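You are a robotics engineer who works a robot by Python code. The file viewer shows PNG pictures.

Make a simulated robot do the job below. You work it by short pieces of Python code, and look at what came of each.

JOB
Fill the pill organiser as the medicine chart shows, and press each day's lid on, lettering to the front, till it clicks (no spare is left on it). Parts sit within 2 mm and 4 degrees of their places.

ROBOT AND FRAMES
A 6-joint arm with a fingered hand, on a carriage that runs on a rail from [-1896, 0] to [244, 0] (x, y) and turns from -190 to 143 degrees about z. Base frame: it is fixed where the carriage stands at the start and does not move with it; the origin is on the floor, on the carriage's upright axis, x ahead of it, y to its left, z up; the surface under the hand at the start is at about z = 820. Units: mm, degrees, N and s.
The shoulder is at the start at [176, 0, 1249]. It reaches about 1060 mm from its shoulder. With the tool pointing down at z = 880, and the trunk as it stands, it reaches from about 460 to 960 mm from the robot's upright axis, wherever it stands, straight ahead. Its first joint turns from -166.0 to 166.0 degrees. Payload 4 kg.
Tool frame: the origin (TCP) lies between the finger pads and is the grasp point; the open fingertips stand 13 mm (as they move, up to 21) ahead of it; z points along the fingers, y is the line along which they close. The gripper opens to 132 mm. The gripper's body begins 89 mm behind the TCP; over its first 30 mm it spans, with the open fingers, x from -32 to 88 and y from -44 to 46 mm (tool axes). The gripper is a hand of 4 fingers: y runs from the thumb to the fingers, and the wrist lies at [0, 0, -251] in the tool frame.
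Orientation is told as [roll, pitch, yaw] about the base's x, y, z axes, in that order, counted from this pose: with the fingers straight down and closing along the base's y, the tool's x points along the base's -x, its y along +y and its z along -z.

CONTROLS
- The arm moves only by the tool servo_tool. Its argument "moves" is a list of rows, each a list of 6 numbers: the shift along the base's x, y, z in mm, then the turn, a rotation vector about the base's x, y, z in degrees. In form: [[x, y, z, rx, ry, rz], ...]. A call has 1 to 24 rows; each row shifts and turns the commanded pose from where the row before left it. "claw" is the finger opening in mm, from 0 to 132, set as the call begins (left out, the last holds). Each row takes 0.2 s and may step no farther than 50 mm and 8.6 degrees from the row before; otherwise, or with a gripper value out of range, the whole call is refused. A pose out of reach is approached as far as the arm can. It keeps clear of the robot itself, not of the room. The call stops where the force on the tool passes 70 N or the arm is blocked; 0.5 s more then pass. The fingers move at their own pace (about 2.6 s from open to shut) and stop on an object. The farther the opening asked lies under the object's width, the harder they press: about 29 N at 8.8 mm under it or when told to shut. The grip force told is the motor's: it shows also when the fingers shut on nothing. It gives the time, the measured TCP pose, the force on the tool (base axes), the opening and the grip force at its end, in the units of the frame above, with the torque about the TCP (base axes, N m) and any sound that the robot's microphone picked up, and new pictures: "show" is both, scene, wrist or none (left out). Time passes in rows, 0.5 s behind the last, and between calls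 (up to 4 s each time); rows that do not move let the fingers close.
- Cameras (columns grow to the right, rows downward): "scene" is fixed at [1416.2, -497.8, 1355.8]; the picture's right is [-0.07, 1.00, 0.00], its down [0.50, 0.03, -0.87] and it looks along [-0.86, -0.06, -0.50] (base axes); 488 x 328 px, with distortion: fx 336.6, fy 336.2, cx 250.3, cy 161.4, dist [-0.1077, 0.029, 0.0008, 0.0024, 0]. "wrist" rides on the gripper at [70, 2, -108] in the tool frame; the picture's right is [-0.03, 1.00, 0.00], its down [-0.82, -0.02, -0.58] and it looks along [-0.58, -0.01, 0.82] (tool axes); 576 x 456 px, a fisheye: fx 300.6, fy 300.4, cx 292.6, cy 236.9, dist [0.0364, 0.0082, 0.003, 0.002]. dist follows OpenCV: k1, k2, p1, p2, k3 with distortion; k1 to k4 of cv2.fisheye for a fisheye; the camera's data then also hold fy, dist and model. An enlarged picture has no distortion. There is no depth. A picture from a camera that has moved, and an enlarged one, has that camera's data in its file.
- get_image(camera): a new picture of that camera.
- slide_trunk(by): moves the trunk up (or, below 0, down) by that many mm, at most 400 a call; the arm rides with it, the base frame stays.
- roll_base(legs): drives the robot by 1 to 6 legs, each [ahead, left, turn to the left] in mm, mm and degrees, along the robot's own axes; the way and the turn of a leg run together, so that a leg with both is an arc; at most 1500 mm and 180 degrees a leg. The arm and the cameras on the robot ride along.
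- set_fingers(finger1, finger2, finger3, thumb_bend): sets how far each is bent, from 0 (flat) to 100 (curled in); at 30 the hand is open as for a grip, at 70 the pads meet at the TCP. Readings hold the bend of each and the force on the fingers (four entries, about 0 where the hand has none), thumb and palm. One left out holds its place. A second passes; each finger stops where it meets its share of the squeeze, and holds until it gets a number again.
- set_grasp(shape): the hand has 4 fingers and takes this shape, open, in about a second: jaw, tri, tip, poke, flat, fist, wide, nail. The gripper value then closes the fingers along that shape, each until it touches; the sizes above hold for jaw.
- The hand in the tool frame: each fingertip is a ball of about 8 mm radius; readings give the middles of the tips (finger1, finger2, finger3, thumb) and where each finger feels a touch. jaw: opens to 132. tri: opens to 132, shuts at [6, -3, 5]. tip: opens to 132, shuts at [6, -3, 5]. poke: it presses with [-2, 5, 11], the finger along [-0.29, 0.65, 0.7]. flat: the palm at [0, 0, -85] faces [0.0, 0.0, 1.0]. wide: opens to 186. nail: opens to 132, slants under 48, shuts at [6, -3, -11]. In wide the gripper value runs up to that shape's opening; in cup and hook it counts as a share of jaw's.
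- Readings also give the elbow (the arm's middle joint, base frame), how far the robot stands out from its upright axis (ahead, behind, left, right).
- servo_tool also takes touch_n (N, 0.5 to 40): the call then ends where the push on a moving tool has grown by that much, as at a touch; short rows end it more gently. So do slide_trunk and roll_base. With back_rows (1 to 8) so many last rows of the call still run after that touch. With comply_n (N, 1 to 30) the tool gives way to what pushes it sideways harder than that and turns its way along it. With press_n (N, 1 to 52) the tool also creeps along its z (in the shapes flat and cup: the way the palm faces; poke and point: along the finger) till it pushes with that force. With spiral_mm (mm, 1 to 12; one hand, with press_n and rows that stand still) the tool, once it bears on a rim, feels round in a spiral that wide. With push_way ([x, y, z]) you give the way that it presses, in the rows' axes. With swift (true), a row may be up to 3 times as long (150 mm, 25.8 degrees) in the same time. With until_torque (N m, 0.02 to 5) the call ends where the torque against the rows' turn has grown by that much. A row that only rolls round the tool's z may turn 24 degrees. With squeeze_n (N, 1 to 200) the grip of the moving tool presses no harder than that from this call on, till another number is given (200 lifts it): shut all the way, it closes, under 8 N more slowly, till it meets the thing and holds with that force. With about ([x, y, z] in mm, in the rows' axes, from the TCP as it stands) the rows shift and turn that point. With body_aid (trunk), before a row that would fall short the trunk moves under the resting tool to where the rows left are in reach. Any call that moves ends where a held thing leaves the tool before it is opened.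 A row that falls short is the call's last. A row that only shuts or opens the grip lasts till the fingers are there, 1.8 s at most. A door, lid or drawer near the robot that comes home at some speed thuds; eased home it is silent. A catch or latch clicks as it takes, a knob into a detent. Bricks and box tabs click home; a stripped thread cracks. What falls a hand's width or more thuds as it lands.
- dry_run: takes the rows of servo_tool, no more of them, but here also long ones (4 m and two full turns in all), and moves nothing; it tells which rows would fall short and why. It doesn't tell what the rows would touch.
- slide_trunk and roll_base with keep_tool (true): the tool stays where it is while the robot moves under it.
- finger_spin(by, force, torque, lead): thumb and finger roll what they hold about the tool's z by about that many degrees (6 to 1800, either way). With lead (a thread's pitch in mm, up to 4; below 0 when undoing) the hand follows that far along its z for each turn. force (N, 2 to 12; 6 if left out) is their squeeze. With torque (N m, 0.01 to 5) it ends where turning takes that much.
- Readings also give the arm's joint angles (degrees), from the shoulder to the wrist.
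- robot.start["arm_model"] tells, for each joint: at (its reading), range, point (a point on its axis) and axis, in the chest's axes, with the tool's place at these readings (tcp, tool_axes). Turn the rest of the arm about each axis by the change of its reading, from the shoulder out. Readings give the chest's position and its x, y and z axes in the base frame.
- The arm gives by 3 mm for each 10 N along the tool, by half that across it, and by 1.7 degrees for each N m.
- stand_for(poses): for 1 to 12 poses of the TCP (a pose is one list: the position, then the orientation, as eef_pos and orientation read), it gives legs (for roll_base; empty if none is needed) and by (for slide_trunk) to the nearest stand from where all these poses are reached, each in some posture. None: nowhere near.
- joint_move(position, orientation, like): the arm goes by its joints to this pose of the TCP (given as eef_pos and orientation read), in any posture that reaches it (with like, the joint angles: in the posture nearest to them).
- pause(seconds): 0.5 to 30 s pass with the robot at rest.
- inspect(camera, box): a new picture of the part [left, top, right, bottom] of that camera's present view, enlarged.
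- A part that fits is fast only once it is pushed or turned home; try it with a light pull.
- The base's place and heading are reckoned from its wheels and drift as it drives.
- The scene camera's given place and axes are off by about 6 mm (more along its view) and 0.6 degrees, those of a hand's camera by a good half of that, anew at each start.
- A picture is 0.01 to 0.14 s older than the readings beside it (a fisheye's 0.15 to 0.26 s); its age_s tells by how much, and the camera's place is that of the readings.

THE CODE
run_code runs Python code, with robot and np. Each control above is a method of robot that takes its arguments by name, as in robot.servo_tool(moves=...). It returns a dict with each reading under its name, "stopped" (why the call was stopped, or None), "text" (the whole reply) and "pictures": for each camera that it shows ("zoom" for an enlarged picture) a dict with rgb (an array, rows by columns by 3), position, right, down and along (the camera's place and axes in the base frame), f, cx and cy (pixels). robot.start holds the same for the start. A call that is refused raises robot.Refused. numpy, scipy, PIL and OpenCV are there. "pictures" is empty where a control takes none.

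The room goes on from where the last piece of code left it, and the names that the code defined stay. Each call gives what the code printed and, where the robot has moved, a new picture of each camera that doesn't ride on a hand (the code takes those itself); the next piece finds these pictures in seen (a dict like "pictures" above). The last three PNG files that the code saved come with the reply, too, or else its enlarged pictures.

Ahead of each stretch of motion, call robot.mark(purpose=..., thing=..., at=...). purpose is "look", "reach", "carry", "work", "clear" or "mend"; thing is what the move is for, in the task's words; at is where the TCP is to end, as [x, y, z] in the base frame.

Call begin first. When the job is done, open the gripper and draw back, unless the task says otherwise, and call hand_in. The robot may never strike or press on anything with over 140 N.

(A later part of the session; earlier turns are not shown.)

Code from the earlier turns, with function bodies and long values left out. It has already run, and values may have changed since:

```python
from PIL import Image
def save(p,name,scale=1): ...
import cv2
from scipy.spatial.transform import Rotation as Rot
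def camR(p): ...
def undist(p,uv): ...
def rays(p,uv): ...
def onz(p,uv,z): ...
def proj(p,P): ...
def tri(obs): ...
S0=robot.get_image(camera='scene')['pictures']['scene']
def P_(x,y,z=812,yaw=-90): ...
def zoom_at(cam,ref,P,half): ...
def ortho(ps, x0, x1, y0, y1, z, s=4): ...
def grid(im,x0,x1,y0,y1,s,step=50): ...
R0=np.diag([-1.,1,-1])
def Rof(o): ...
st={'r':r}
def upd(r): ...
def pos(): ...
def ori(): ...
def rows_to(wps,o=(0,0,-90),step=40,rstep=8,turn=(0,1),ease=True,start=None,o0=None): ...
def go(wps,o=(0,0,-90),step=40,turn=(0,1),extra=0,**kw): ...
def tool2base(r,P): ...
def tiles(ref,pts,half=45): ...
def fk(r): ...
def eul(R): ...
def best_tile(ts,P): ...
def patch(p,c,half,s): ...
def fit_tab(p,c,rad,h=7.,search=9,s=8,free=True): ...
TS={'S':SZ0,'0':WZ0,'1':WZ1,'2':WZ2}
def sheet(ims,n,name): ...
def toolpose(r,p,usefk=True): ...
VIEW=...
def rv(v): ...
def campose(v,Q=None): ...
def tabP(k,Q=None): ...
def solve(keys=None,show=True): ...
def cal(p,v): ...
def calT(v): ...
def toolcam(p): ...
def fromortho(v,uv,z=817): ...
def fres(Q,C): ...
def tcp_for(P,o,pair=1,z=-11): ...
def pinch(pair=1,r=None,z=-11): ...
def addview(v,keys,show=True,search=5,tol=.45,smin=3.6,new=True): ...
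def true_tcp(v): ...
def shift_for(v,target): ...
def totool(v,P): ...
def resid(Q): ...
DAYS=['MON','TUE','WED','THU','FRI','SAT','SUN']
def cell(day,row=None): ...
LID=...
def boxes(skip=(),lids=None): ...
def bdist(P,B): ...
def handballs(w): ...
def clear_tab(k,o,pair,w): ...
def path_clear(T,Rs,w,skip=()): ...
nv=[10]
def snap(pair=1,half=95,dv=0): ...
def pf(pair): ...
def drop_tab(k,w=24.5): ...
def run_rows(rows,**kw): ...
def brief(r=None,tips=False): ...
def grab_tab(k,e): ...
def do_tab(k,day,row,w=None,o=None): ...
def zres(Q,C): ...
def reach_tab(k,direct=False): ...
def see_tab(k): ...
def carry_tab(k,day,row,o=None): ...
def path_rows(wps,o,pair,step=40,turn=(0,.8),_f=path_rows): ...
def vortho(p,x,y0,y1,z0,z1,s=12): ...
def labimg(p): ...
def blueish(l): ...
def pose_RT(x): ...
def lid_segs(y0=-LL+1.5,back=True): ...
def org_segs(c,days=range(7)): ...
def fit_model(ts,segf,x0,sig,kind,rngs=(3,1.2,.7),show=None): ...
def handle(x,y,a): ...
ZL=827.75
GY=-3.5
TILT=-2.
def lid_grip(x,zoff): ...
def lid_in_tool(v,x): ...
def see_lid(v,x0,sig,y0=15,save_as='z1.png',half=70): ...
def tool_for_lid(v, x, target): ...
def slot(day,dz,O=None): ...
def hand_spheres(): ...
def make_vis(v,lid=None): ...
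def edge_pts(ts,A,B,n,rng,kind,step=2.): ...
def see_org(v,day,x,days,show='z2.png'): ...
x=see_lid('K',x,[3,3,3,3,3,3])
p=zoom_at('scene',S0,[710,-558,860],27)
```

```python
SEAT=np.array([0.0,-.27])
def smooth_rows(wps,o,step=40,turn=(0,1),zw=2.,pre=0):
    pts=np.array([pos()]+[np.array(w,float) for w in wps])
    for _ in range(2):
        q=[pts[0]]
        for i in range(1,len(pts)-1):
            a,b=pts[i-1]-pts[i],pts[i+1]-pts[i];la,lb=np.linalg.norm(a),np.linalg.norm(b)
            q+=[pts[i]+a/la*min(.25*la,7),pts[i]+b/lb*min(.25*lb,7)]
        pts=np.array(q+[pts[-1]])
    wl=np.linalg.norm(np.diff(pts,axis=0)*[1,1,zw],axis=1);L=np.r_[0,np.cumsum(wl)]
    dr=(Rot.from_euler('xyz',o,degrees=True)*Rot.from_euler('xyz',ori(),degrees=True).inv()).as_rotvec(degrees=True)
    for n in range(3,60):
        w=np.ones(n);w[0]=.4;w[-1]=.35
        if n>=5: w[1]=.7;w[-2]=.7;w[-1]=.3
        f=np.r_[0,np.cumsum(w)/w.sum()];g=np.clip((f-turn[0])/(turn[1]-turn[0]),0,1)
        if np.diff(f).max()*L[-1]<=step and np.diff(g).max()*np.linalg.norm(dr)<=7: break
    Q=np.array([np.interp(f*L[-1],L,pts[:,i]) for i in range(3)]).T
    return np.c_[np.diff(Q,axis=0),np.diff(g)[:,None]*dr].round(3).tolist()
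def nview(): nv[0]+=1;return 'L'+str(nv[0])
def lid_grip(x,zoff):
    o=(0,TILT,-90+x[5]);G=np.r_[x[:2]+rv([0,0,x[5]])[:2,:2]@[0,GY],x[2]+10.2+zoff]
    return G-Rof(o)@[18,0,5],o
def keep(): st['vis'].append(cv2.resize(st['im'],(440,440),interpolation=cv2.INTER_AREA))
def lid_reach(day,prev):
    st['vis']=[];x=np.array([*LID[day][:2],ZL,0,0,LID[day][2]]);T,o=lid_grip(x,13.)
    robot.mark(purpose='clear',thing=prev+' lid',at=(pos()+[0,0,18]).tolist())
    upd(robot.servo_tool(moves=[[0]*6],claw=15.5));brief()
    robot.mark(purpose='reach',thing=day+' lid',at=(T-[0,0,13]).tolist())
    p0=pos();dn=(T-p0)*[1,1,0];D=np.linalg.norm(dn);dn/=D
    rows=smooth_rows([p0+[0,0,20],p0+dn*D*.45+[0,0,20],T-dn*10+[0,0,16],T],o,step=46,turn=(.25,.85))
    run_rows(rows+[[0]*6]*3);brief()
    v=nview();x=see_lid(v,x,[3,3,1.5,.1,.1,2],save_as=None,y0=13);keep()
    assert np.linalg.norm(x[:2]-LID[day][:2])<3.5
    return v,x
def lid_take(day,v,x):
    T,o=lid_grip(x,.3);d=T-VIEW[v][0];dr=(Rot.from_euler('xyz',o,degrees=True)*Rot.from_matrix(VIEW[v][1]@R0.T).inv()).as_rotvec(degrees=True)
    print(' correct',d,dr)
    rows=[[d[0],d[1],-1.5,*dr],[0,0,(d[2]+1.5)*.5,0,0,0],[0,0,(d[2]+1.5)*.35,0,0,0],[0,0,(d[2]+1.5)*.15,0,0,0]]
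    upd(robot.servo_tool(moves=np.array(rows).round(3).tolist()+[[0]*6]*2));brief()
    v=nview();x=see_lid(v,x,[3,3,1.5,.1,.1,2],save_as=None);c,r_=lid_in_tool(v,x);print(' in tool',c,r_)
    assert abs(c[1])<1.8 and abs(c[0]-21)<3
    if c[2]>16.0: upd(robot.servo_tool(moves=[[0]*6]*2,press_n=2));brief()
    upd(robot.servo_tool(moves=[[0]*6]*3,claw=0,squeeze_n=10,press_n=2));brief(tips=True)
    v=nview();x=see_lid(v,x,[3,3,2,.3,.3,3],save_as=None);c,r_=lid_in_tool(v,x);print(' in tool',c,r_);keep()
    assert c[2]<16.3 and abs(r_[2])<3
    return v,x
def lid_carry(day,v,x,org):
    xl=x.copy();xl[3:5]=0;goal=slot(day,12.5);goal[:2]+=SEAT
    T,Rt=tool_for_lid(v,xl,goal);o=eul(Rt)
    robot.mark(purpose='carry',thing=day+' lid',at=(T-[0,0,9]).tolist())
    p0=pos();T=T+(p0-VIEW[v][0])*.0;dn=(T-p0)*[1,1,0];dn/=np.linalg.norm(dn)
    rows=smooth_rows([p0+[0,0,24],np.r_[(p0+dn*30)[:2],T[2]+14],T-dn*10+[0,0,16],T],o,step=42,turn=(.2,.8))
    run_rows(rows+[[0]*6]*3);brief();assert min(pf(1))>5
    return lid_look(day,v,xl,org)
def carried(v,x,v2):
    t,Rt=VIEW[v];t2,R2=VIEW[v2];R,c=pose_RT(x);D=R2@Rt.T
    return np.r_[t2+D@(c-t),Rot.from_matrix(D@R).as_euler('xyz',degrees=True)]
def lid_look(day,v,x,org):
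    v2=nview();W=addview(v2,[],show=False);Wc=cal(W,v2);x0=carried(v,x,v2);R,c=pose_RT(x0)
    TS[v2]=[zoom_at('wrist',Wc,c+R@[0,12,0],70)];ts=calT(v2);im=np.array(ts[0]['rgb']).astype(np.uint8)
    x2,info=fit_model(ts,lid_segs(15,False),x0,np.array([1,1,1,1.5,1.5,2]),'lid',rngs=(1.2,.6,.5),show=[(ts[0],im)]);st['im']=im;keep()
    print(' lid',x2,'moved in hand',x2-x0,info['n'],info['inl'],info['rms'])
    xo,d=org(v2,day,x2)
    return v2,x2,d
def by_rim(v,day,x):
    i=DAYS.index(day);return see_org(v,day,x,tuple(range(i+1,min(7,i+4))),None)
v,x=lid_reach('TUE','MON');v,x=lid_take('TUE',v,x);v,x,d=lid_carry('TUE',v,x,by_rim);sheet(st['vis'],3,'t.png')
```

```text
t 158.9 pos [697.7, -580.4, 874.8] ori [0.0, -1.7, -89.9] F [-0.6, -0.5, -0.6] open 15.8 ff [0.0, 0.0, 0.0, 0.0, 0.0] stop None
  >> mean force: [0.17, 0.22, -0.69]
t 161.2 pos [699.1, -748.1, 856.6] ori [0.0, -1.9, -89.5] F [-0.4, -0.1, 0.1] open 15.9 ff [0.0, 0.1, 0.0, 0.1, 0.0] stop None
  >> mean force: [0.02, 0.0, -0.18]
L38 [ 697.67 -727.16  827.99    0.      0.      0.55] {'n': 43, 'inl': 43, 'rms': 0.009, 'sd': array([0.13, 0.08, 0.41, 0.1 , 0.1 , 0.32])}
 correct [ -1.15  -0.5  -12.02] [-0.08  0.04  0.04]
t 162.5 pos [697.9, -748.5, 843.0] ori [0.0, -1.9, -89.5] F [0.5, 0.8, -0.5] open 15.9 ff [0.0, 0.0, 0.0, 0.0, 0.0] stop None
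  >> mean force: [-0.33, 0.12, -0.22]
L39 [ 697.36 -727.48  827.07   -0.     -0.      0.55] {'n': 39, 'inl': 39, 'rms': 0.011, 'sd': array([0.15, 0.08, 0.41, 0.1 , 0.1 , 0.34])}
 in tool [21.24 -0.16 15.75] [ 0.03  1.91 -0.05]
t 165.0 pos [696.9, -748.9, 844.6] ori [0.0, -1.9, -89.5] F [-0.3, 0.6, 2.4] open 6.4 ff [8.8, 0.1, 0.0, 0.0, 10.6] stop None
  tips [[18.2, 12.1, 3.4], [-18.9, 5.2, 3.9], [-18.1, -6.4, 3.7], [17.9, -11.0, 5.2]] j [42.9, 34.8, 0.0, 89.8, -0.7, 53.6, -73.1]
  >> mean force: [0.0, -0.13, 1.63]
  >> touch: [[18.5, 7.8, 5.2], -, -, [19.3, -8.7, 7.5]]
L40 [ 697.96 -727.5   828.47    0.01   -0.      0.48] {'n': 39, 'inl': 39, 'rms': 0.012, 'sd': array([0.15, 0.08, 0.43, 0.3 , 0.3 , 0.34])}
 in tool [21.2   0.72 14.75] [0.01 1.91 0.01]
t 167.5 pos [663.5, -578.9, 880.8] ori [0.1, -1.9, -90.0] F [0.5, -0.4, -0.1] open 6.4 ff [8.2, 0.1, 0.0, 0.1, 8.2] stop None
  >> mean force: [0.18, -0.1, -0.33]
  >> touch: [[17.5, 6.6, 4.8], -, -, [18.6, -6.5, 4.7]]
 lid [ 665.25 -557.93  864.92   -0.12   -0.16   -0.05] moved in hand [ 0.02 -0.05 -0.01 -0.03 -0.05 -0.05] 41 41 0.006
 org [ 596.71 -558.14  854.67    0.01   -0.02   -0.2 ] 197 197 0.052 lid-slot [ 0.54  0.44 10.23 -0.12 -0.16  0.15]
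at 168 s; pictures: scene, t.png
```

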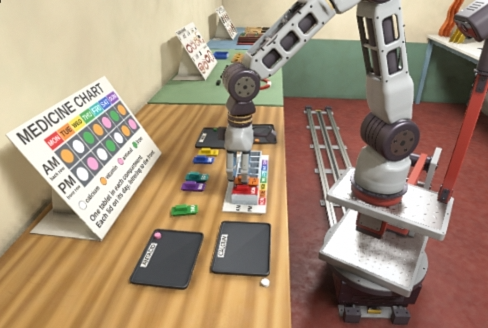

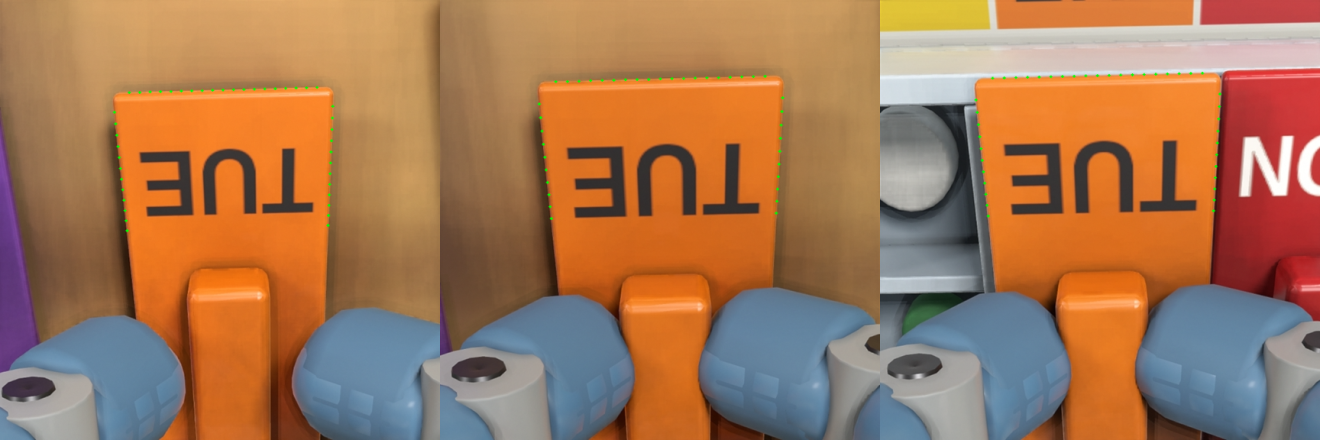

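```python
def lid_seat(day,v,x,d,org):
    robot.mark(purpose='work',thing=day+' lid',at=(pos()+[0,0,-(d[2]-3.2)]).tolist())
    c=SEAT-d[:2];h=d[2]-3.6;yaw=-(d[5]-.15) if abs(d[5]-.15)>.3 else 0
    rows=[[c[0],c[1],0,0,0,yaw],[0,0,-h*.35,0,0,0],[0,0,-h*.3,0,0,0],[0,0,-h*.2,0,0,0],[0,0,-h*.15,0,0,0],[0]*6,[0]*6]
    upd(robot.servo_tool(moves=np.array(rows,float).round(3).tolist(),touch_n=3,about=(x[:3]-VIEW[v][0]).round(2).tolist()));brief()
    v,x,d=lid_look(day,v,x,org);st['vis'].pop()
    assert d[2]<6.3 and np.abs(d[:2]-SEAT).max()<.9
    return lid_press(day,v,x,d,org)
def lid_press(day,v,x,d,org):
    c=np.clip(SEAT-d[:2],-.5,.5)
    upd(robot.servo_tool(moves=[[float(c[0]),float(c[1]),0,0,0,0]]+[[0]*6]*4,press_n=14,push_way=[0,0,-1]));brief();t=st['r']['text'];F=st['r']['wrist_force'][2]
    assert 'snap' in t or 'click' in t
    up=(F+2.6)/2.55
    upd(robot.servo_tool(moves=[[0,0,up*.55,0,0,0],[0,0,up*.3,0,0,0],[0,0,up*.15,0,0,0],[0]*6,[0]*6,[0]*6]));brief()
    v,x,d=lid_look(day,v,x,org)
    assert d[2]<3.8
    return v,x,d
v,x,d=lid_seat('TUE',v,x,d,by_rim);sheet(st['vis'],4,'t.png')
p=zoom_at('scene',S0,[690,-558,860],27);save(p,'z2.png',2)
```

```text
t 169.1 pos [663.7, -578.7, 874.5] ori [0.1, -1.9, -90.0] F [1.0, -0.2, -0.6] open 6.4 ff [8.6, 0.0, 0.0, 0.0, 8.3] stop None
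  >> mean force: [0.04, 0.29, 0.1]
  >> touch: [[18.5, 6.8, 5.1], -, -, [18.0, -5.7, 4.9]]
 lid [ 665.03 -558.29  859.53    0.13   -0.22   -0.07] moved in hand [ 0.04  0.13  0.14  0.16 -0.03 -0.02] 40 40 0.006
 org [ 597.19 -557.4   854.89    0.04   -0.06   -0.2 ] 196 196 0.051 lid-slot [-0.15 -0.65  4.56  0.13 -0.22  0.13]
t 170.3 pos [664.5, -580.1, 872.5] ori [0.1, -1.7, -90.0] F [-0.1, 1.9, 15.4] open 7.4 ff [16.6, 0.0, 0.0, 0.0, 18.2] stop None
  >> mean force: [-0.35, 1.9, 12.68]
  >> touch: [[20.0, 9.7, 5.9], -, -, [21.5, -8.9, 9.5]]
  >> heard: snap
t 171.6 pos [663.5, -580.3, 874.3] ori [0.0, -2.1, -89.9] F [0.2, 1.4, -2.1] open 7.3 ff [8.1, 0.0, 0.0, 0.1, 7.9] stop None
  >> mean force: [0.84, 0.3, -1.71]
  >> touch: [[18.5, 7.1, 3.8], -, -, [18.1, -6.2, 4.7]]
 lid [ 665.2  -558.61  858.29   -0.02   -0.12   -0.02] moved in hand [-0.09  0.06 -0.04  0.01  0.    0.04] 39 39 0.005
 org [ 597.24 -558.13  855.1    -0.01   -0.04   -0.18] 192 192 0.049 lid-slot [-0.04 -0.26  3.14 -0.02 -0.12  0.17]
at 172 s; pictures: scene, t.png, z2.png
```

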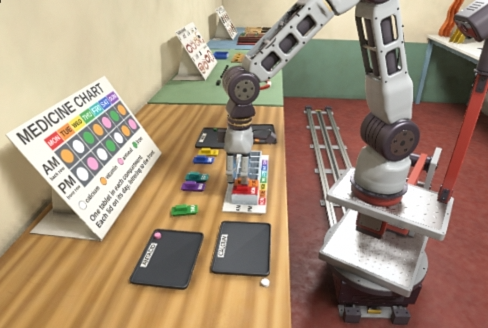

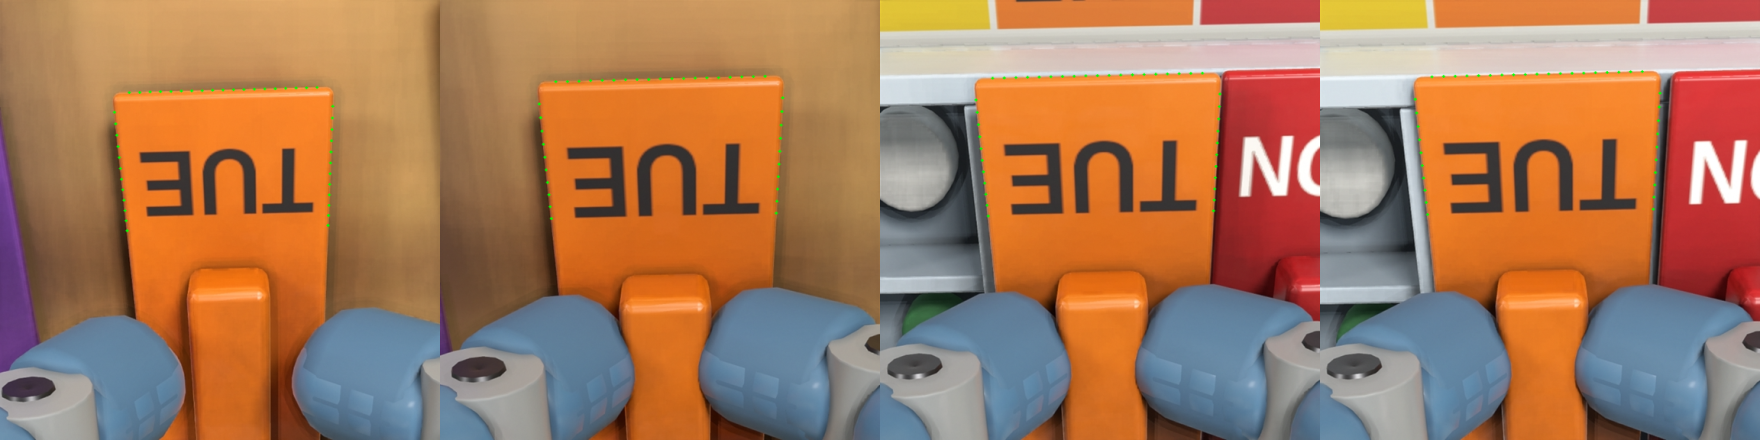

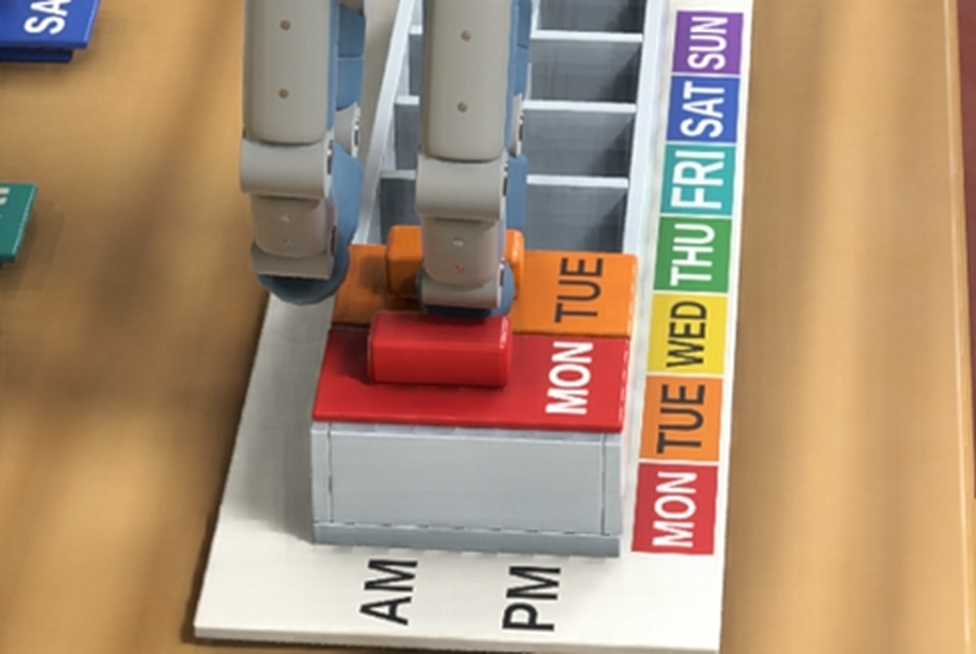

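```python
def lid_carry(day,v,x,org):
    xl=x.copy();xl[3:5]=0;goal=slot(day,14);goal[:2]+=SEAT
    T,Rt=tool_for_lid(v,xl,goal);o=eul(Rt)
    robot.mark(purpose='carry',thing=day+' lid',at=(T-[0,0,10.5]).tolist())
    p0=pos();T=T+(p0-VIEW[v][0]);dn=(T-p0)*[1,1,0];dn/=np.linalg.norm(dn)
    rows=smooth_rows([p0+[0,0,24],np.r_[(p0+dn*30)[:2],T[2]+13],T-dn*10+[0,0,15],T],o,step=42,turn=(.2,.8))
    run_rows(rows+[[0]*6]*3);brief();assert min(pf(1))>5
    return lid_look(day,v,xl,org)
def do_lid(day,prev,org=by_rim):
    v,x=lid_reach(day,prev);v,x=lid_take(day,v,x);v,x,d=lid_carry(day,v,x,org);st['s']=(v,x,d)
    assert np.abs(d[:2]).max()<3 and 9<d[2]<17
    v,x,d=lid_seat(day,v,x,d,org);sheet(st['vis'],4,f't_{day}.png');st['s']=(v,x,d)
do_lid('WED','TUE')
p=zoom_at('scene',S0,[670,-558,860],27);save(p,'z2.png',2)
```

```text
t 173.1 pos [664.1, -579.6, 875.0] ori [0.1, -1.9, -90.0] F [-1.9, -0.1, 0.7] open 12.6 ff [1.8, 0.0, 0.0, 0.0, 0.1] stop None
  >> mean force: [-0.4, 0.34, -0.37]
  >> touch: [[19.1, 27.4, 3.1], -, -, -]
t 175.6 pos [446.7, -721.6, 857.4] ori [-0.4, -2.2, -86.1] F [-0.2, 0.7, 0.3] open 15.5 ff [0.0, 0.0, 0.1, 0.0, 0.0] stop None
  >> mean force: [-0.22, -0.23, -0.17]
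L44 [ 446.87 -701.77  828.91    0.      0.      4.31] {'n': 43, 'inl': 43, 'rms': 0.011, 'sd': array([0.13, 0.08, 0.41, 0.1 , 0.1 , 0.32])}
 correct [  0.9   -0.88 -11.68] [ 0.19 -0.26  0.45]
t 177.0 pos [449.3, -723.6, 844.0] ori [0.2, -2.0, -85.6] F [-0.1, -0.5, 1.0] open 15.5 ff [0.6, 0.0, 0.0, 0.0, 0.0] stop None
  >> mean force: [0.05, 0.27, 0.48]
  >> touch: [[23.4, 13.4, 14.8], -, -, -]
L45 [ 447.63 -702.42  828.03    0.      0.      4.35] {'n': 41, 'inl': 41, 'rms': 0.015, 'sd': array([0.15, 0.08, 0.39, 0.1 , 0.1 , 0.33])}
 in tool [21.39 -0.71 15.24] [0.27 2.06 0.05]
t 178.3 pos [449.3, -723.7, 843.5] ori [0.2, -2.2, -85.7] F [0.5, -1.0, 0.9] open 6.9 ff [9.5, 0.1, 0.0, 0.0, 9.1] stop None
  tips [[18.2, 9.7, 5.4], [-17.7, 5.3, 4.7], [-18.4, -5.9, 4.1], [17.5, -12.6, 4.6]] j [67.3, 29.3, 0.0, 99.7, 0.8, 49.1, -102.3]
  >> mean force: [0.5, -0.12, 1.25]
  >> touch: [[18.6, 5.0, 6.7], -, -, [18.6, -8.8, 5.6]]
L46 [ 446.85 -702.47  827.39   -0.      0.      4.43] {'n': 40, 'inl': 40, 'rms': 0.012, 'sd': array([0.15, 0.08, 0.42, 0.3 , 0.3 , 0.34])}
 in tool [21.43 -1.4  15.23] [ 0.27  2.14 -0.09]
t 181.0 pos [632.3, -579.2, 886.2] ori [0.3, -1.7, -89.8] F [-0.6, 0.3, -0.5] open 6.8 ff [9.3, 0.0, 0.1, 0.1, 9.0] stop None
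  >> mean force: [0.13, -0.07, -0.48]
  >> touch: [[19.0, 5.1, 4.5], -, -, [17.8, -7.5, 5.1]]
 lid [ 631.25 -558.13  870.17    0.55    0.01    0.36] moved in hand [ 0.18 -0.09  0.22  0.13  0.01  0.08] 41 41 0.008
 org [ 597.35 -558.06  854.58    0.      0.01   -0.26] 186 186 0.049 lid-slot [-0.1   0.08 15.6   0.55  0.01  0.62]
t 182.8 pos [630.3, -580.0, 875.2] ori [0.1, -1.6, -90.3] F [-0.2, -0.2, 0.5] open 6.8 ff [9.9, 0.0, 0.1, 0.0, 9.6] stop stopped in row 6: the force on the tool changed by as much as was asked; the commanded pose now lies on the row's line, as far along as the tool got
  >> touch: [[18.3, 4.7, 5.9], -, -, [19.4, -8.2, 4.9]]
  >> stopped in row 6: the force on the tool changed by as much as was asked; the commanded pose now lies on the row's line, as far along as the tool got
 lid [ 630.09 -558.75  859.23    0.68    0.13   -0.1 ] moved in hand [ 0.02  0.05  0.06  0.03  0.   -0.01] 40 40 0.005
 org [ 596.32 -558.1   855.14    0.01    0.     -0.18] 193 193 0.042 lid-slot [-0.23 -0.54  4.1   0.68  0.13  0.07]
t 183.9 pos [632.3, -579.1, 874.0] ori [0.2, -1.2, -90.3] F [0.6, 1.1, 12.9] open 7.2 ff [16.5, 0.1, 0.0, 0.1, 16.7] stop None
  >> mean force: [-0.27, 1.41, 11.91]
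  >> touch: [[19.7, 7.2, 8.0], -, -, [20.5, -10.7, 8.4]]
  >> heard: snap
t 185.2 pos [632.3, -578.7, 874.8] ori [0.2, -1.6, -90.4] F [0.4, 0.4, -1.6] open 7.0 ff [8.9, 0.0, 0.0, 0.1, 8.8] stop None
  >> mean force: [0.32, -0.36, -2.07]
  >> touch: [[17.7, 4.8, 5.1], -, -, [18.2, -7.6, 4.7]]
 lid [ 631.34 -557.81  858.31    0.48    0.01   -0.17] moved in hand [-0.02 -0.03 -0.13 -0.14 -0.02  0.01] 40 40 0.004
 org [ 597.34 -557.46  855.14    0.01   -0.04   -0.26] 194 194 0.043 lid-slot [ 0.   -0.19  3.15  0.48  0.01  0.1 ]
at 185 s; pictures: scene, t_WED.png, z2.png
```

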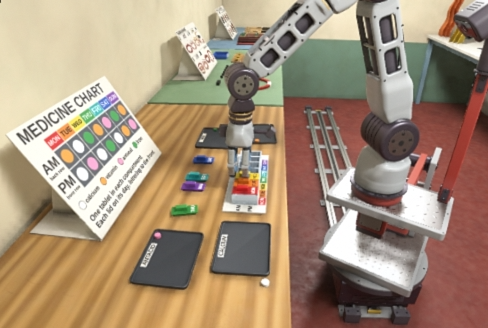

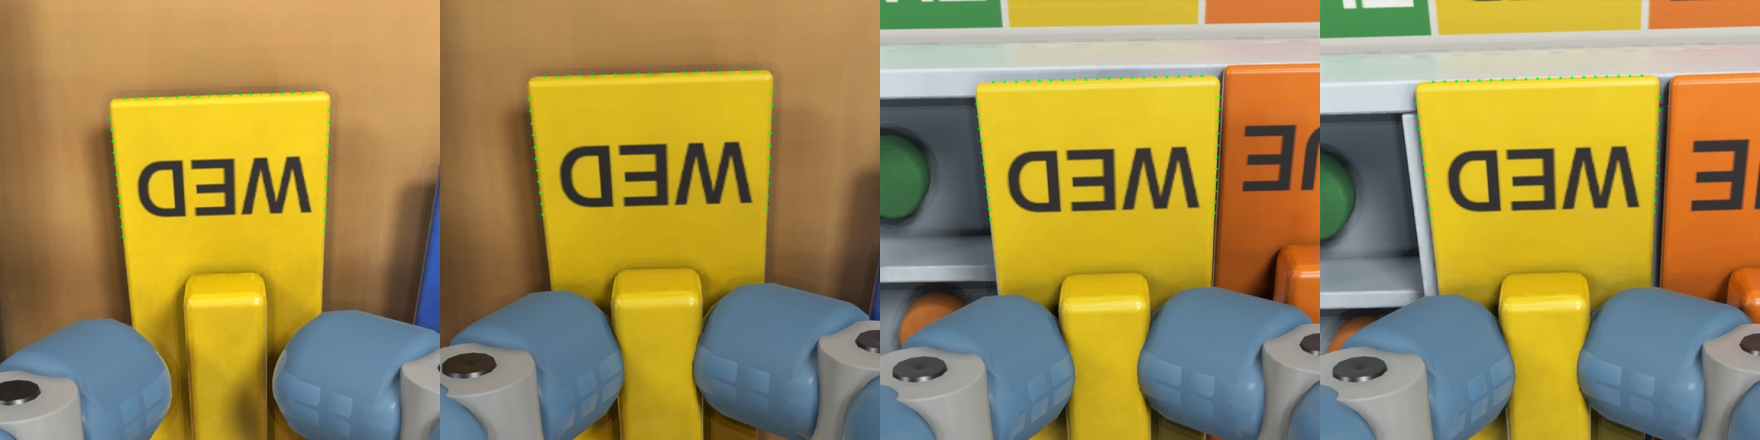

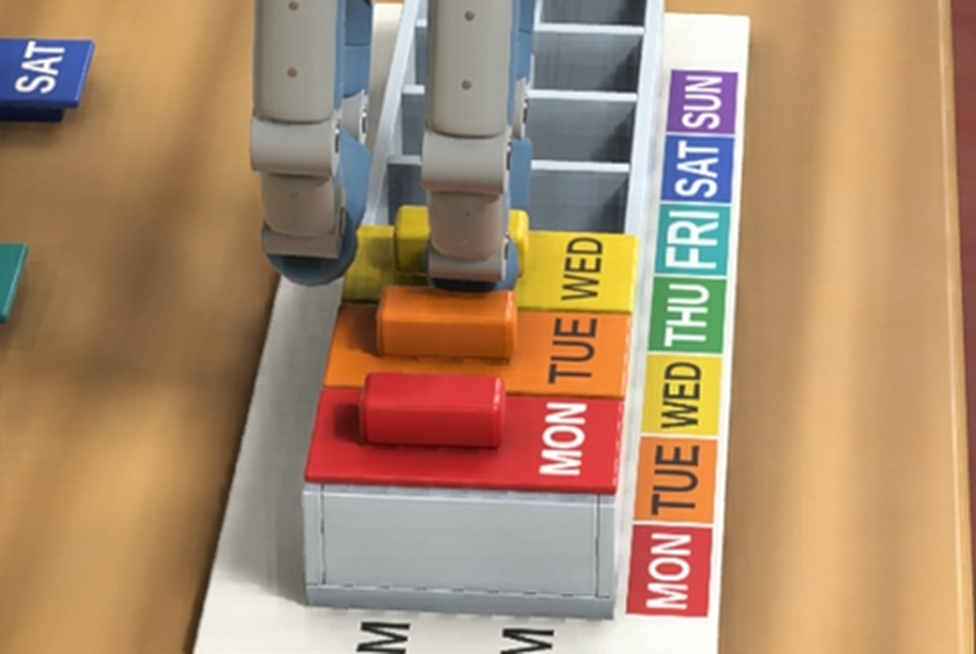

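```python
def lid_reach(day,prev):
    st['vis']=[];x=np.array([*LID[day][:2],ZL,0,0,LID[day][2]]);T,o=lid_grip(x,13.)
    robot.mark(purpose='clear',thing=prev+' lid',at=(pos()+[0,0,18]).tolist())
    upd(robot.servo_tool(moves=[[0]*6],claw=13));brief();assert max(pf(1))<3
    robot.mark(purpose='reach',thing=day+' lid',at=(T-[0,0,13]).tolist())
    p0=pos();dn=(T-p0)*[1,1,0];D=np.linalg.norm(dn);dn/=D
    rows=smooth_rows([p0+[0,0,22],p0+dn*D*.45+[0,0,20],T-dn*10+[0,0,16],T],o,step=46,turn=(.25,.85))
    run_rows(rows+[[0]*6]*3);brief()
    v=nview();x=see_lid(v,x,[3,3,1.5,.1,.1,2],save_as=None,y0=13);keep()
    assert np.linalg.norm(x[:2]-LID[day][:2])<3.5
    return v,x
def lid_take(day,v,x):
    T,o=lid_grip(x,.3);d=T-VIEW[v][0];dr=(Rot.from_euler('xyz',o,degrees=True)*Rot.from_matrix(VIEW[v][1]@R0.T).inv()).as_rotvec(degrees=True)
    print(' correct',d,dr)
    rows=[[d[0],d[1],-1.5,*dr],[0,0,(d[2]+1.5)*.5,0,0,0],[0,0,(d[2]+1.5)*.35,0,0,0],[0,0,(d[2]+1.5)*.15,0,0,0]]
    upd(robot.servo_tool(moves=np.array(rows).round(3).tolist()+[[0]*6]*2,claw=16.5));brief()
    v=nview();x=see_lid(v,x,[3,3,1.5,.1,.1,2],save_as=None);c,r_=lid_in_tool(v,x);print(' in tool',c,r_)
    assert abs(c[1])<1.8 and abs(c[0]-21)<3
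    if c[2]>16.0: upd(robot.servo_tool(moves=[[0]*6]*2,press_n=2));brief()
    upd(robot.servo_tool(moves=[[0]*6]*3,claw=0,squeeze_n=10,press_n=2));brief(tips=True)
    v=nview();x=see_lid(v,x,[3,3,2,.3,.3,3],save_as=None);c,r_=lid_in_tool(v,x);print(' in tool',c,r_);keep()
    assert c[2]<16.3 and abs(r_[2])<3
    return v,x
do_lid('THU','WED')
do_lid('FRI','THU')
p=zoom_at('scene',S0,[630,-558,860],30);save(p,'z2.png',2)
```

```text
t 186.6 pos [632.0, -580.0, 874.5] ori [0.2, -1.6, -90.4] F [-1.1, 0.0, 0.6] open 10.6 ff [1.6, 0.0, 0.1, 0.0, 0.4] stop None
  >> mean force: [-0.28, 0.2, -0.5]
  >> touch: [[19.5, 21.6, 3.9], -, -, [17.8, -8.2, 4.6]]
t 188.9 pos [758.1, -727.6, 856.6] ori [-0.1, -1.9, -77.3] F [-0.2, 0.5, 0.5] open 11.8 ff [0.0, 0.0, 0.0, 0.0, 0.0] stop None
  >> mean force: [-0.22, -0.28, 0.12]
L50 [ 753.69 -707.1   828.5     0.      0.     12.38] {'n': 43, 'inl': 43, 'rms': 0.008, 'sd': array([0.13, 0.08, 0.41, 0.1 , 0.1 , 0.32])}
 correct [ -0.23   0.12 -12.05] [-0.05 -0.13 -0.31]
t 190.2 pos [756.9, -728.5, 843.9] ori [0.5, -1.9, -77.8] F [-0.3, 0.4, 0.2] open 15.6 ff [0.0, 0.0, 0.0, 0.1, 0.0] stop None
  >> mean force: [0.02, 0.04, -0.1]
L51 [ 752.91 -707.59  827.49   -0.      0.     12.45] {'n': 41, 'inl': 41, 'rms': 0.01, 'sd': array([0.14, 0.09, 0.39, 0.1 , 0.1 , 0.33])}
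 in tool [21.48 -0.26 15.42] [ 0.42  1.94 -0.21]
t 192.4 pos [758.7, -727.7, 842.9] ori [0.5, -1.9, -77.8] F [-0.9, -0.1, 3.1] open 5.8 ff [10.6, 0.0, 0.0, 0.1, 10.3] stop None
  tips [[18.6, 11.9, 5.4], [-18.2, 7.0, 4.2], [-18.2, -4.4, 5.6], [17.7, -12.1, 4.5]] j [37.2, 35.0, 0.0, 89.5, 0.1, 53.6, -79.5]
  >> mean force: [0.46, -0.29, 1.9]
  >> touch: [[19.5, 7.0, 5.6], -, -, [19.4, -6.5, 5.7]]
L52 [ 754.8  -707.22  827.36    0.     -0.     11.45] {'n': 41, 'inl': 41, 'rms': 0.009, 'sd': array([0.14, 0.08, 0.41, 0.3 , 0.3 , 0.34])}
 in tool [21.33  0.37 14.92] [0.5  1.9  0.77]
t 193.8 pos [743.3, -715.0, 886.4] ori [0.4, -2.1, -79.5] F [0.6, -0.2, -1.1] open 0.0 ff [0.1, 0.1, 0.0, 0.0, 0.1] stop stopped in row 5: the held thing left the tool; the commanded pose is now the measured one
  tips [[17.8, 7.4, 5.1], [-17.9, 6.8, 6.3], [-17.3, -5.8, 6.4], [17.6, -7.8, 5.8]] j [38.1, 30.0, 0.0, 91.1, 0.0, 56.8, -78.6]
  >> stopped in row 5: the held thing left the tool; the commanded pose is now the measured one
Traceback (most recent call last):
  File "code61", line 25, in <module>
    do_lid('THU','WED')
    ~~~~~~^^^^^^^^^^^^^
  File "code60", line 11, in do_lid
    v,x=lid_reach(day,prev);v,x=lid_take(day,v,x);v,x,d=lid_carry(day,v,x,org);st['s']=(v,x,d)
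                                                        ~~~~~~~~~^^^^^^^^^^^^^
  File "code60", line 8, in lid_carry
    run_rows(rows+[[0]*6]*3);brief();assert min(pf(1))>5
    ~~~~~~~~^^^^^^^^^^^^^^^^
  File "code30", line 8, in run_rows
    if st['r']['stopped'] or 'out of reach' in st['r']['text']: brief(tips=True);raise RuntimeError('stopped')
                                                                                 ^^^^^^^^^^^^^^^^^^^^^^^^^^^^^
RuntimeError: stopped
at 194 s; pictures: scene, 546_zoom.png, 549_zoom.png, 552_zoom.png
```

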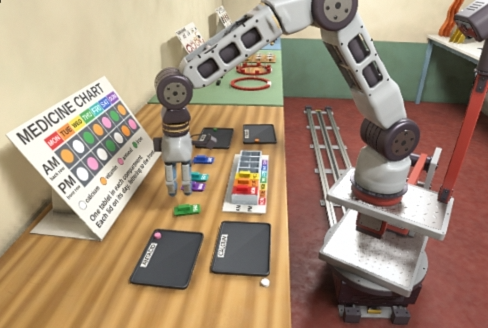

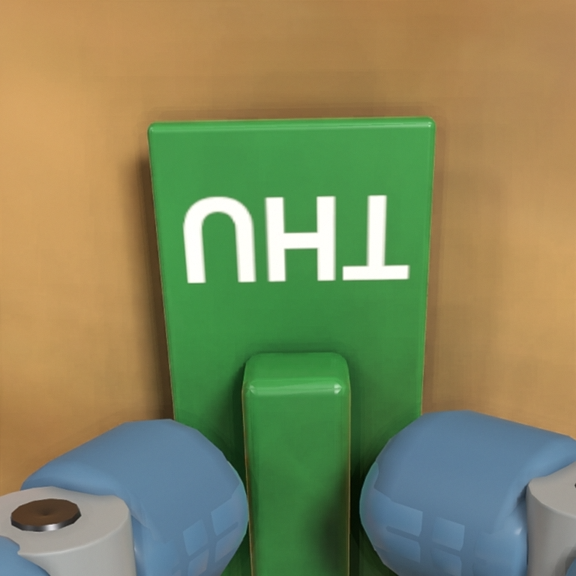

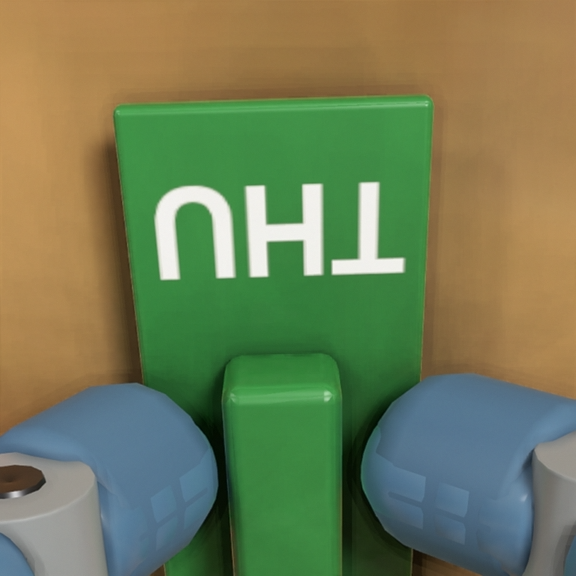

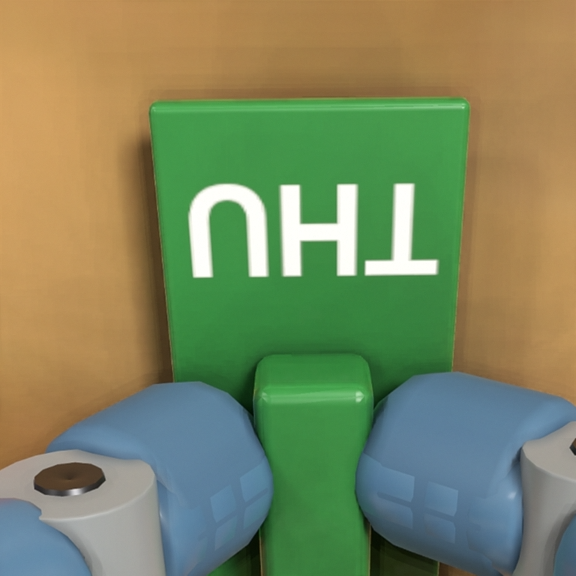

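```python
v=nview();W=addview(v,[],show=False);Wc=cal(W,v);save(W,'w.png',2)
p=zoom_at('scene',S0,[750,-708,835],27);save(p,'z2.png',2)
TS[v]=[zoom_at('wrist',Wc,[752,-705,827],80)];ts=calT(v)
Image.fromarray(grid(ortho(ts,710,800,-755,-655,ZL,10),710,800,-755,-655,10,10)).save('o1.png')
```

```text
at 194 s; pictures: w.png, z2.png, o1.png
```

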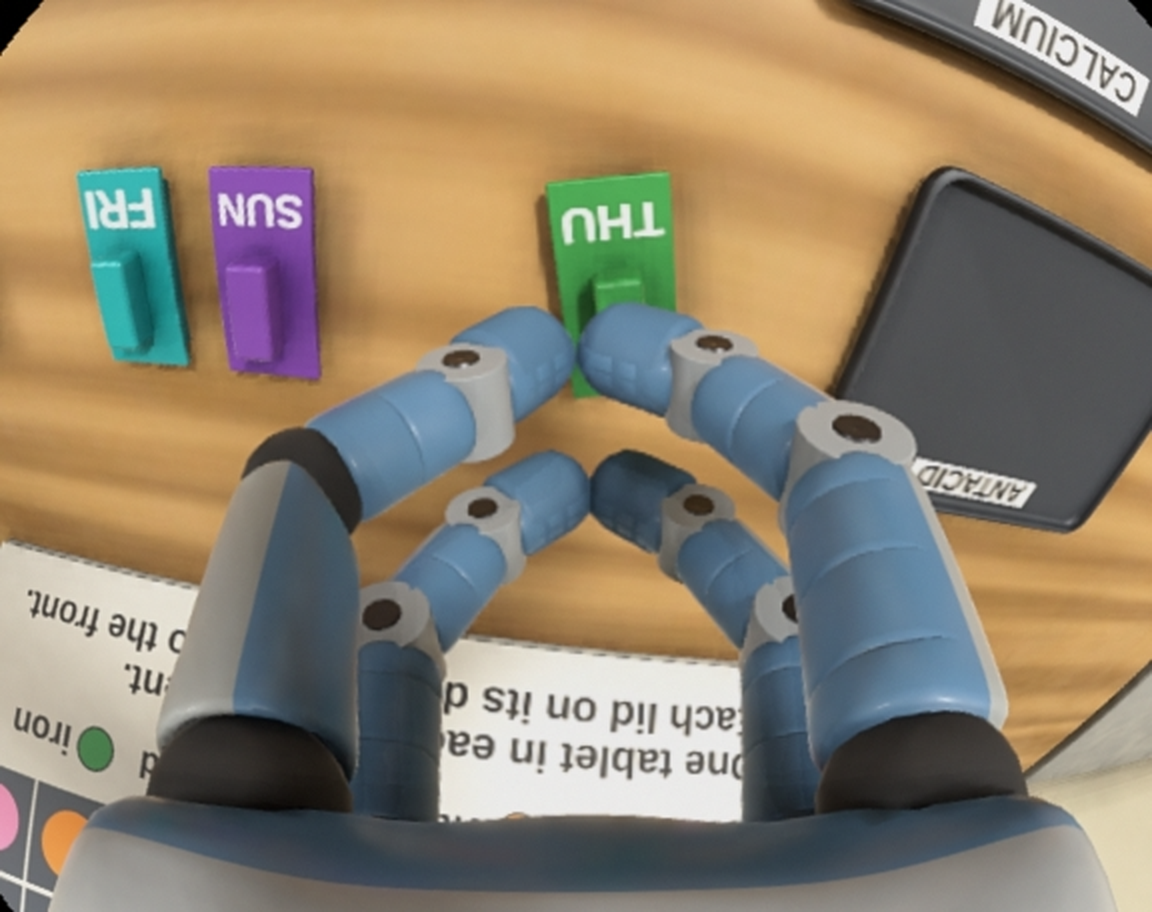

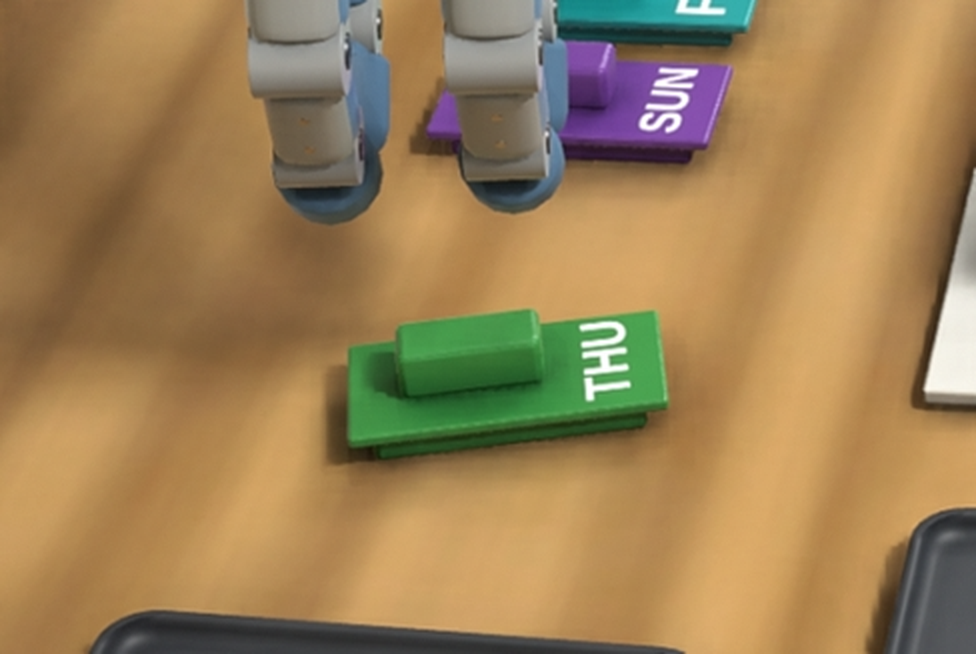

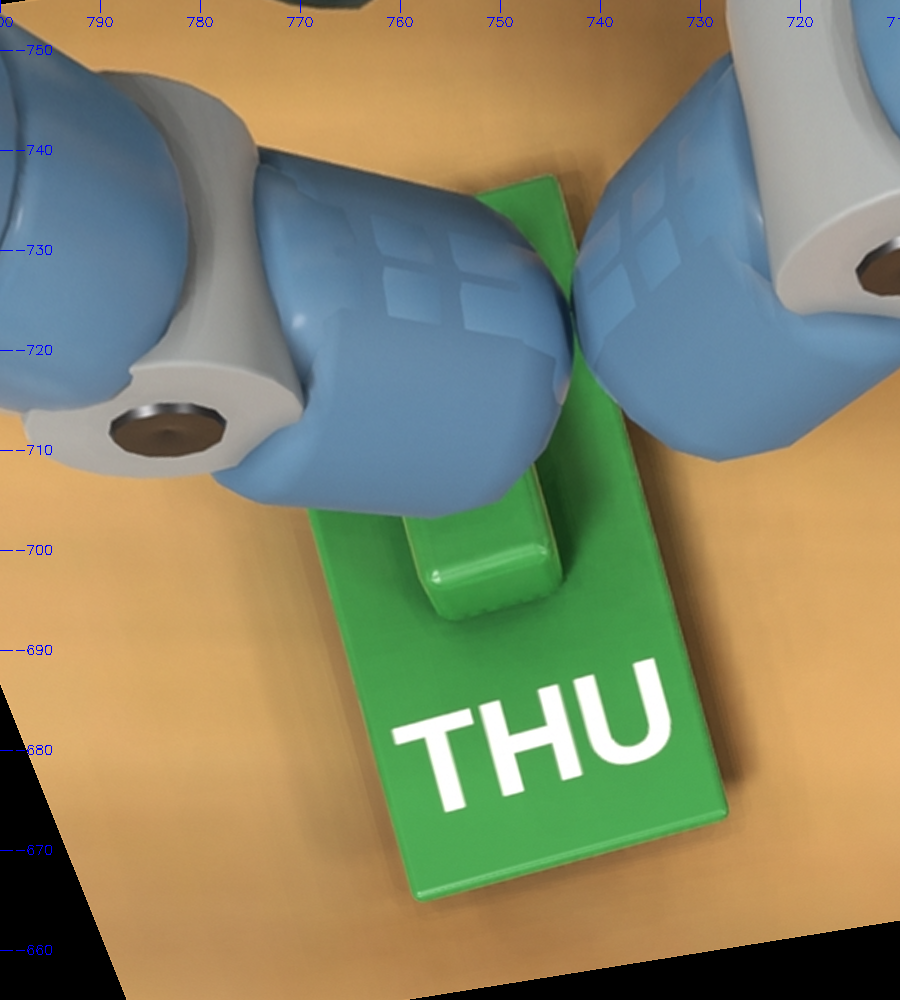

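```python
x,info=fit_model(ts,lid_segs(5,False),[751.5,-701.3,ZL,0,0,15.3],np.array([3,3,2,.1,.1,2]),'lid');print(x,info)
LID['THU']=[x[0],x[1],x[5]];x[2]=ZL;st['vis']=[]
T,o=lid_grip(x,13.)
robot.mark(purpose='mend',thing='THU lid',at=(T-[0,0,13]).tolist())
run_rows(smooth_rows([T+[0,0,12],T],o,step=30)+[[0]*6]*3,claw=16.5);brief()
v=nview();x=see_lid(v,x,[3,3,1.5,.1,.1,2],save_as=None,y0=13);keep()
def lid_take(day,v,x,sq=8):
    T,o=lid_grip(x,0.);d=T-VIEW[v][0];dr=(Rot.from_euler('xyz',o,degrees=True)*Rot.from_matrix(VIEW[v][1]@R0.T).inv()).as_rotvec(degrees=True)
    print(' correct',d,dr)
    rows=[[d[0],d[1],-1.5,*dr],[0,0,(d[2]+1.5)*.5,0,0,0],[0,0,(d[2]+1.5)*.35,0,0,0],[0,0,(d[2]+1.5)*.15,0,0,0]]
    upd(robot.servo_tool(moves=np.array(rows).round(3).tolist()+[[0]*6]*2,**({'claw':16.5} if st['r']['opening']<14.5 else {})));brief()
    v=nview();x=see_lid(v,x,[3,3,1.5,.1,.1,2],save_as=None);c,r_=lid_in_tool(v,x);print(' in tool',c,r_)
    assert abs(c[1])<1.8 and abs(c[0]-21)<3
    if c[2]>15.6: upd(robot.servo_tool(moves=[[0]*6]*2,press_n=3));brief()
    upd(robot.servo_tool(moves=[[0]*6]*3,claw=0,squeeze_n=sq,press_n=3));brief(tips=True)
    v=nview();x=see_lid(v,x,[3,3,2,.3,.3,3],save_as=None);c,r_=lid_in_tool(v,x);print(' in tool',c,r_);keep()
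    assert c[2]<16.3 and abs(r_[2])<3
    return v,x
v,x=lid_take('THU',v,x)
upd(robot.servo_tool(moves=[[0,0,3,0,0,0],[0,0,6,0,0,0],[0,0,8,0,0,0]]));brief(tips=True)
v2=nview();addview(v2,[],show=False);x0=carried(v,x,v2);x2=see_lid(v2,x0,[2,2,2,3,3,3],save_as=None);keep();print(lid_in_tool(v2,x2),x2-x0);sheet(st['vis'],3,'t.png')
p=zoom_at('scene',S0,[750,-708,845],27);save(p,'z2.png',2)
```

```text
[ 751.33 -700.62  830.39    0.     -0.     15.28] {'n': 53, 'inl': 53, 'rms': 0.013, 'sd': array([0.09, 0.09, 0.42, 0.1 , 0.1 , 0.25])}
t 195.3 pos [755.4, -720.2, 855.6] ori [0.0, -1.9, -74.4] F [0.8, -0.4, 0.0] open 16.4 ff [0.0, 0.1, 0.0, 0.1, 0.1] stop None
  >> mean force: [0.06, -0.01, 0.3]
L54 [ 751.26 -700.65  827.82    0.     -0.     15.23] {'n': 43, 'inl': 43, 'rms': 0.006, 'sd': array([0.13, 0.09, 0.41, 0.1 , 0.1 , 0.32])}
 correct [  1.17  -0.77 -11.61] [-0.1   0.01 -0.36]
t 196.6 pos [757.1, -722.9, 844.3] ori [-0.1, -2.1, -74.9] F [-0.1, -0.3, -0.6] open 16.4 ff [0.0, 0.1, 0.0, 0.0, 0.0] stop None
  >> mean force: [-0.14, 0.61, -0.11]
L55 [ 751.7  -701.61  827.85    0.     -0.     15.25] {'n': 41, 'inl': 41, 'rms': 0.005, 'sd': array([0.14, 0.09, 0.39, 0.1 , 0.1 , 0.33])}
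 in tool [21.97 -0.16 15.56] [-0.01  2.06 -0.14]
t 198.6 pos [757.1, -720.7, 844.1] ori [0.0, -1.9, -74.9] F [0.1, 0.2, 3.2] open 7.0 ff [8.7, 0.1, 0.0, 0.0, 8.6] stop None
  tips [[17.4, 12.1, 4.6], [-18.9, 5.3, 4.6], [-17.9, -6.2, 4.1], [18.6, -13.1, 4.4]] j [36.9, 34.3, 0.0, 90.8, -0.4, 53.1, -81.9]
  >> mean force: [0.11, -0.09, 3.18]
  >> touch: [[18.8, 7.8, 5.6], -, -, [18.8, -7.2, 6.3]]
L56 [ 751.64 -700.52  827.92    0.01   -0.     15.51] {'n': 40, 'inl': 40, 'rms': 0.008, 'sd': array([0.14, 0.09, 0.42, 0.3 , 0.3 , 0.34])}
 in tool [21.87 -0.22 14.87] [-0.01  1.93 -0.39]
t 199.6 pos [756.8, -721.5, 859.6] ori [0.0, -2.0, -74.9] F [-1.1, 0.0, -0.9] open 7.0 ff [7.5, 0.0, 0.0, 0.1, 7.4] stop None
  tips [[17.4, 12.1, 4.6], [-18.9, 5.3, 4.6], [-17.9, -6.2, 4.1], [18.6, -13.1, 4.4]] j [36.9, 33.1, 0.0, 90.0, -0.4, 54.9, -81.9]
  >> touch: [[18.9, 5.3, 5.0], -, -, [17.9, -6.3, 4.5]]
L57 [ 751.34 -700.92  843.98   -0.14   -0.02   15.49] {'n': 41, 'inl': 41, 'rms': 0.006, 'sd': array([0.14, 0.09, 0.97, 2.27, 2.61, 0.43])}
(array([21.86, -0.24, 15.02]), array([-0.05,  1.85, -0.38])) [-0.02 -0.02 -0.15 -0.08 -0.04 -0.01]
at 200 s; pictures: scene, t.png, z2.png
```

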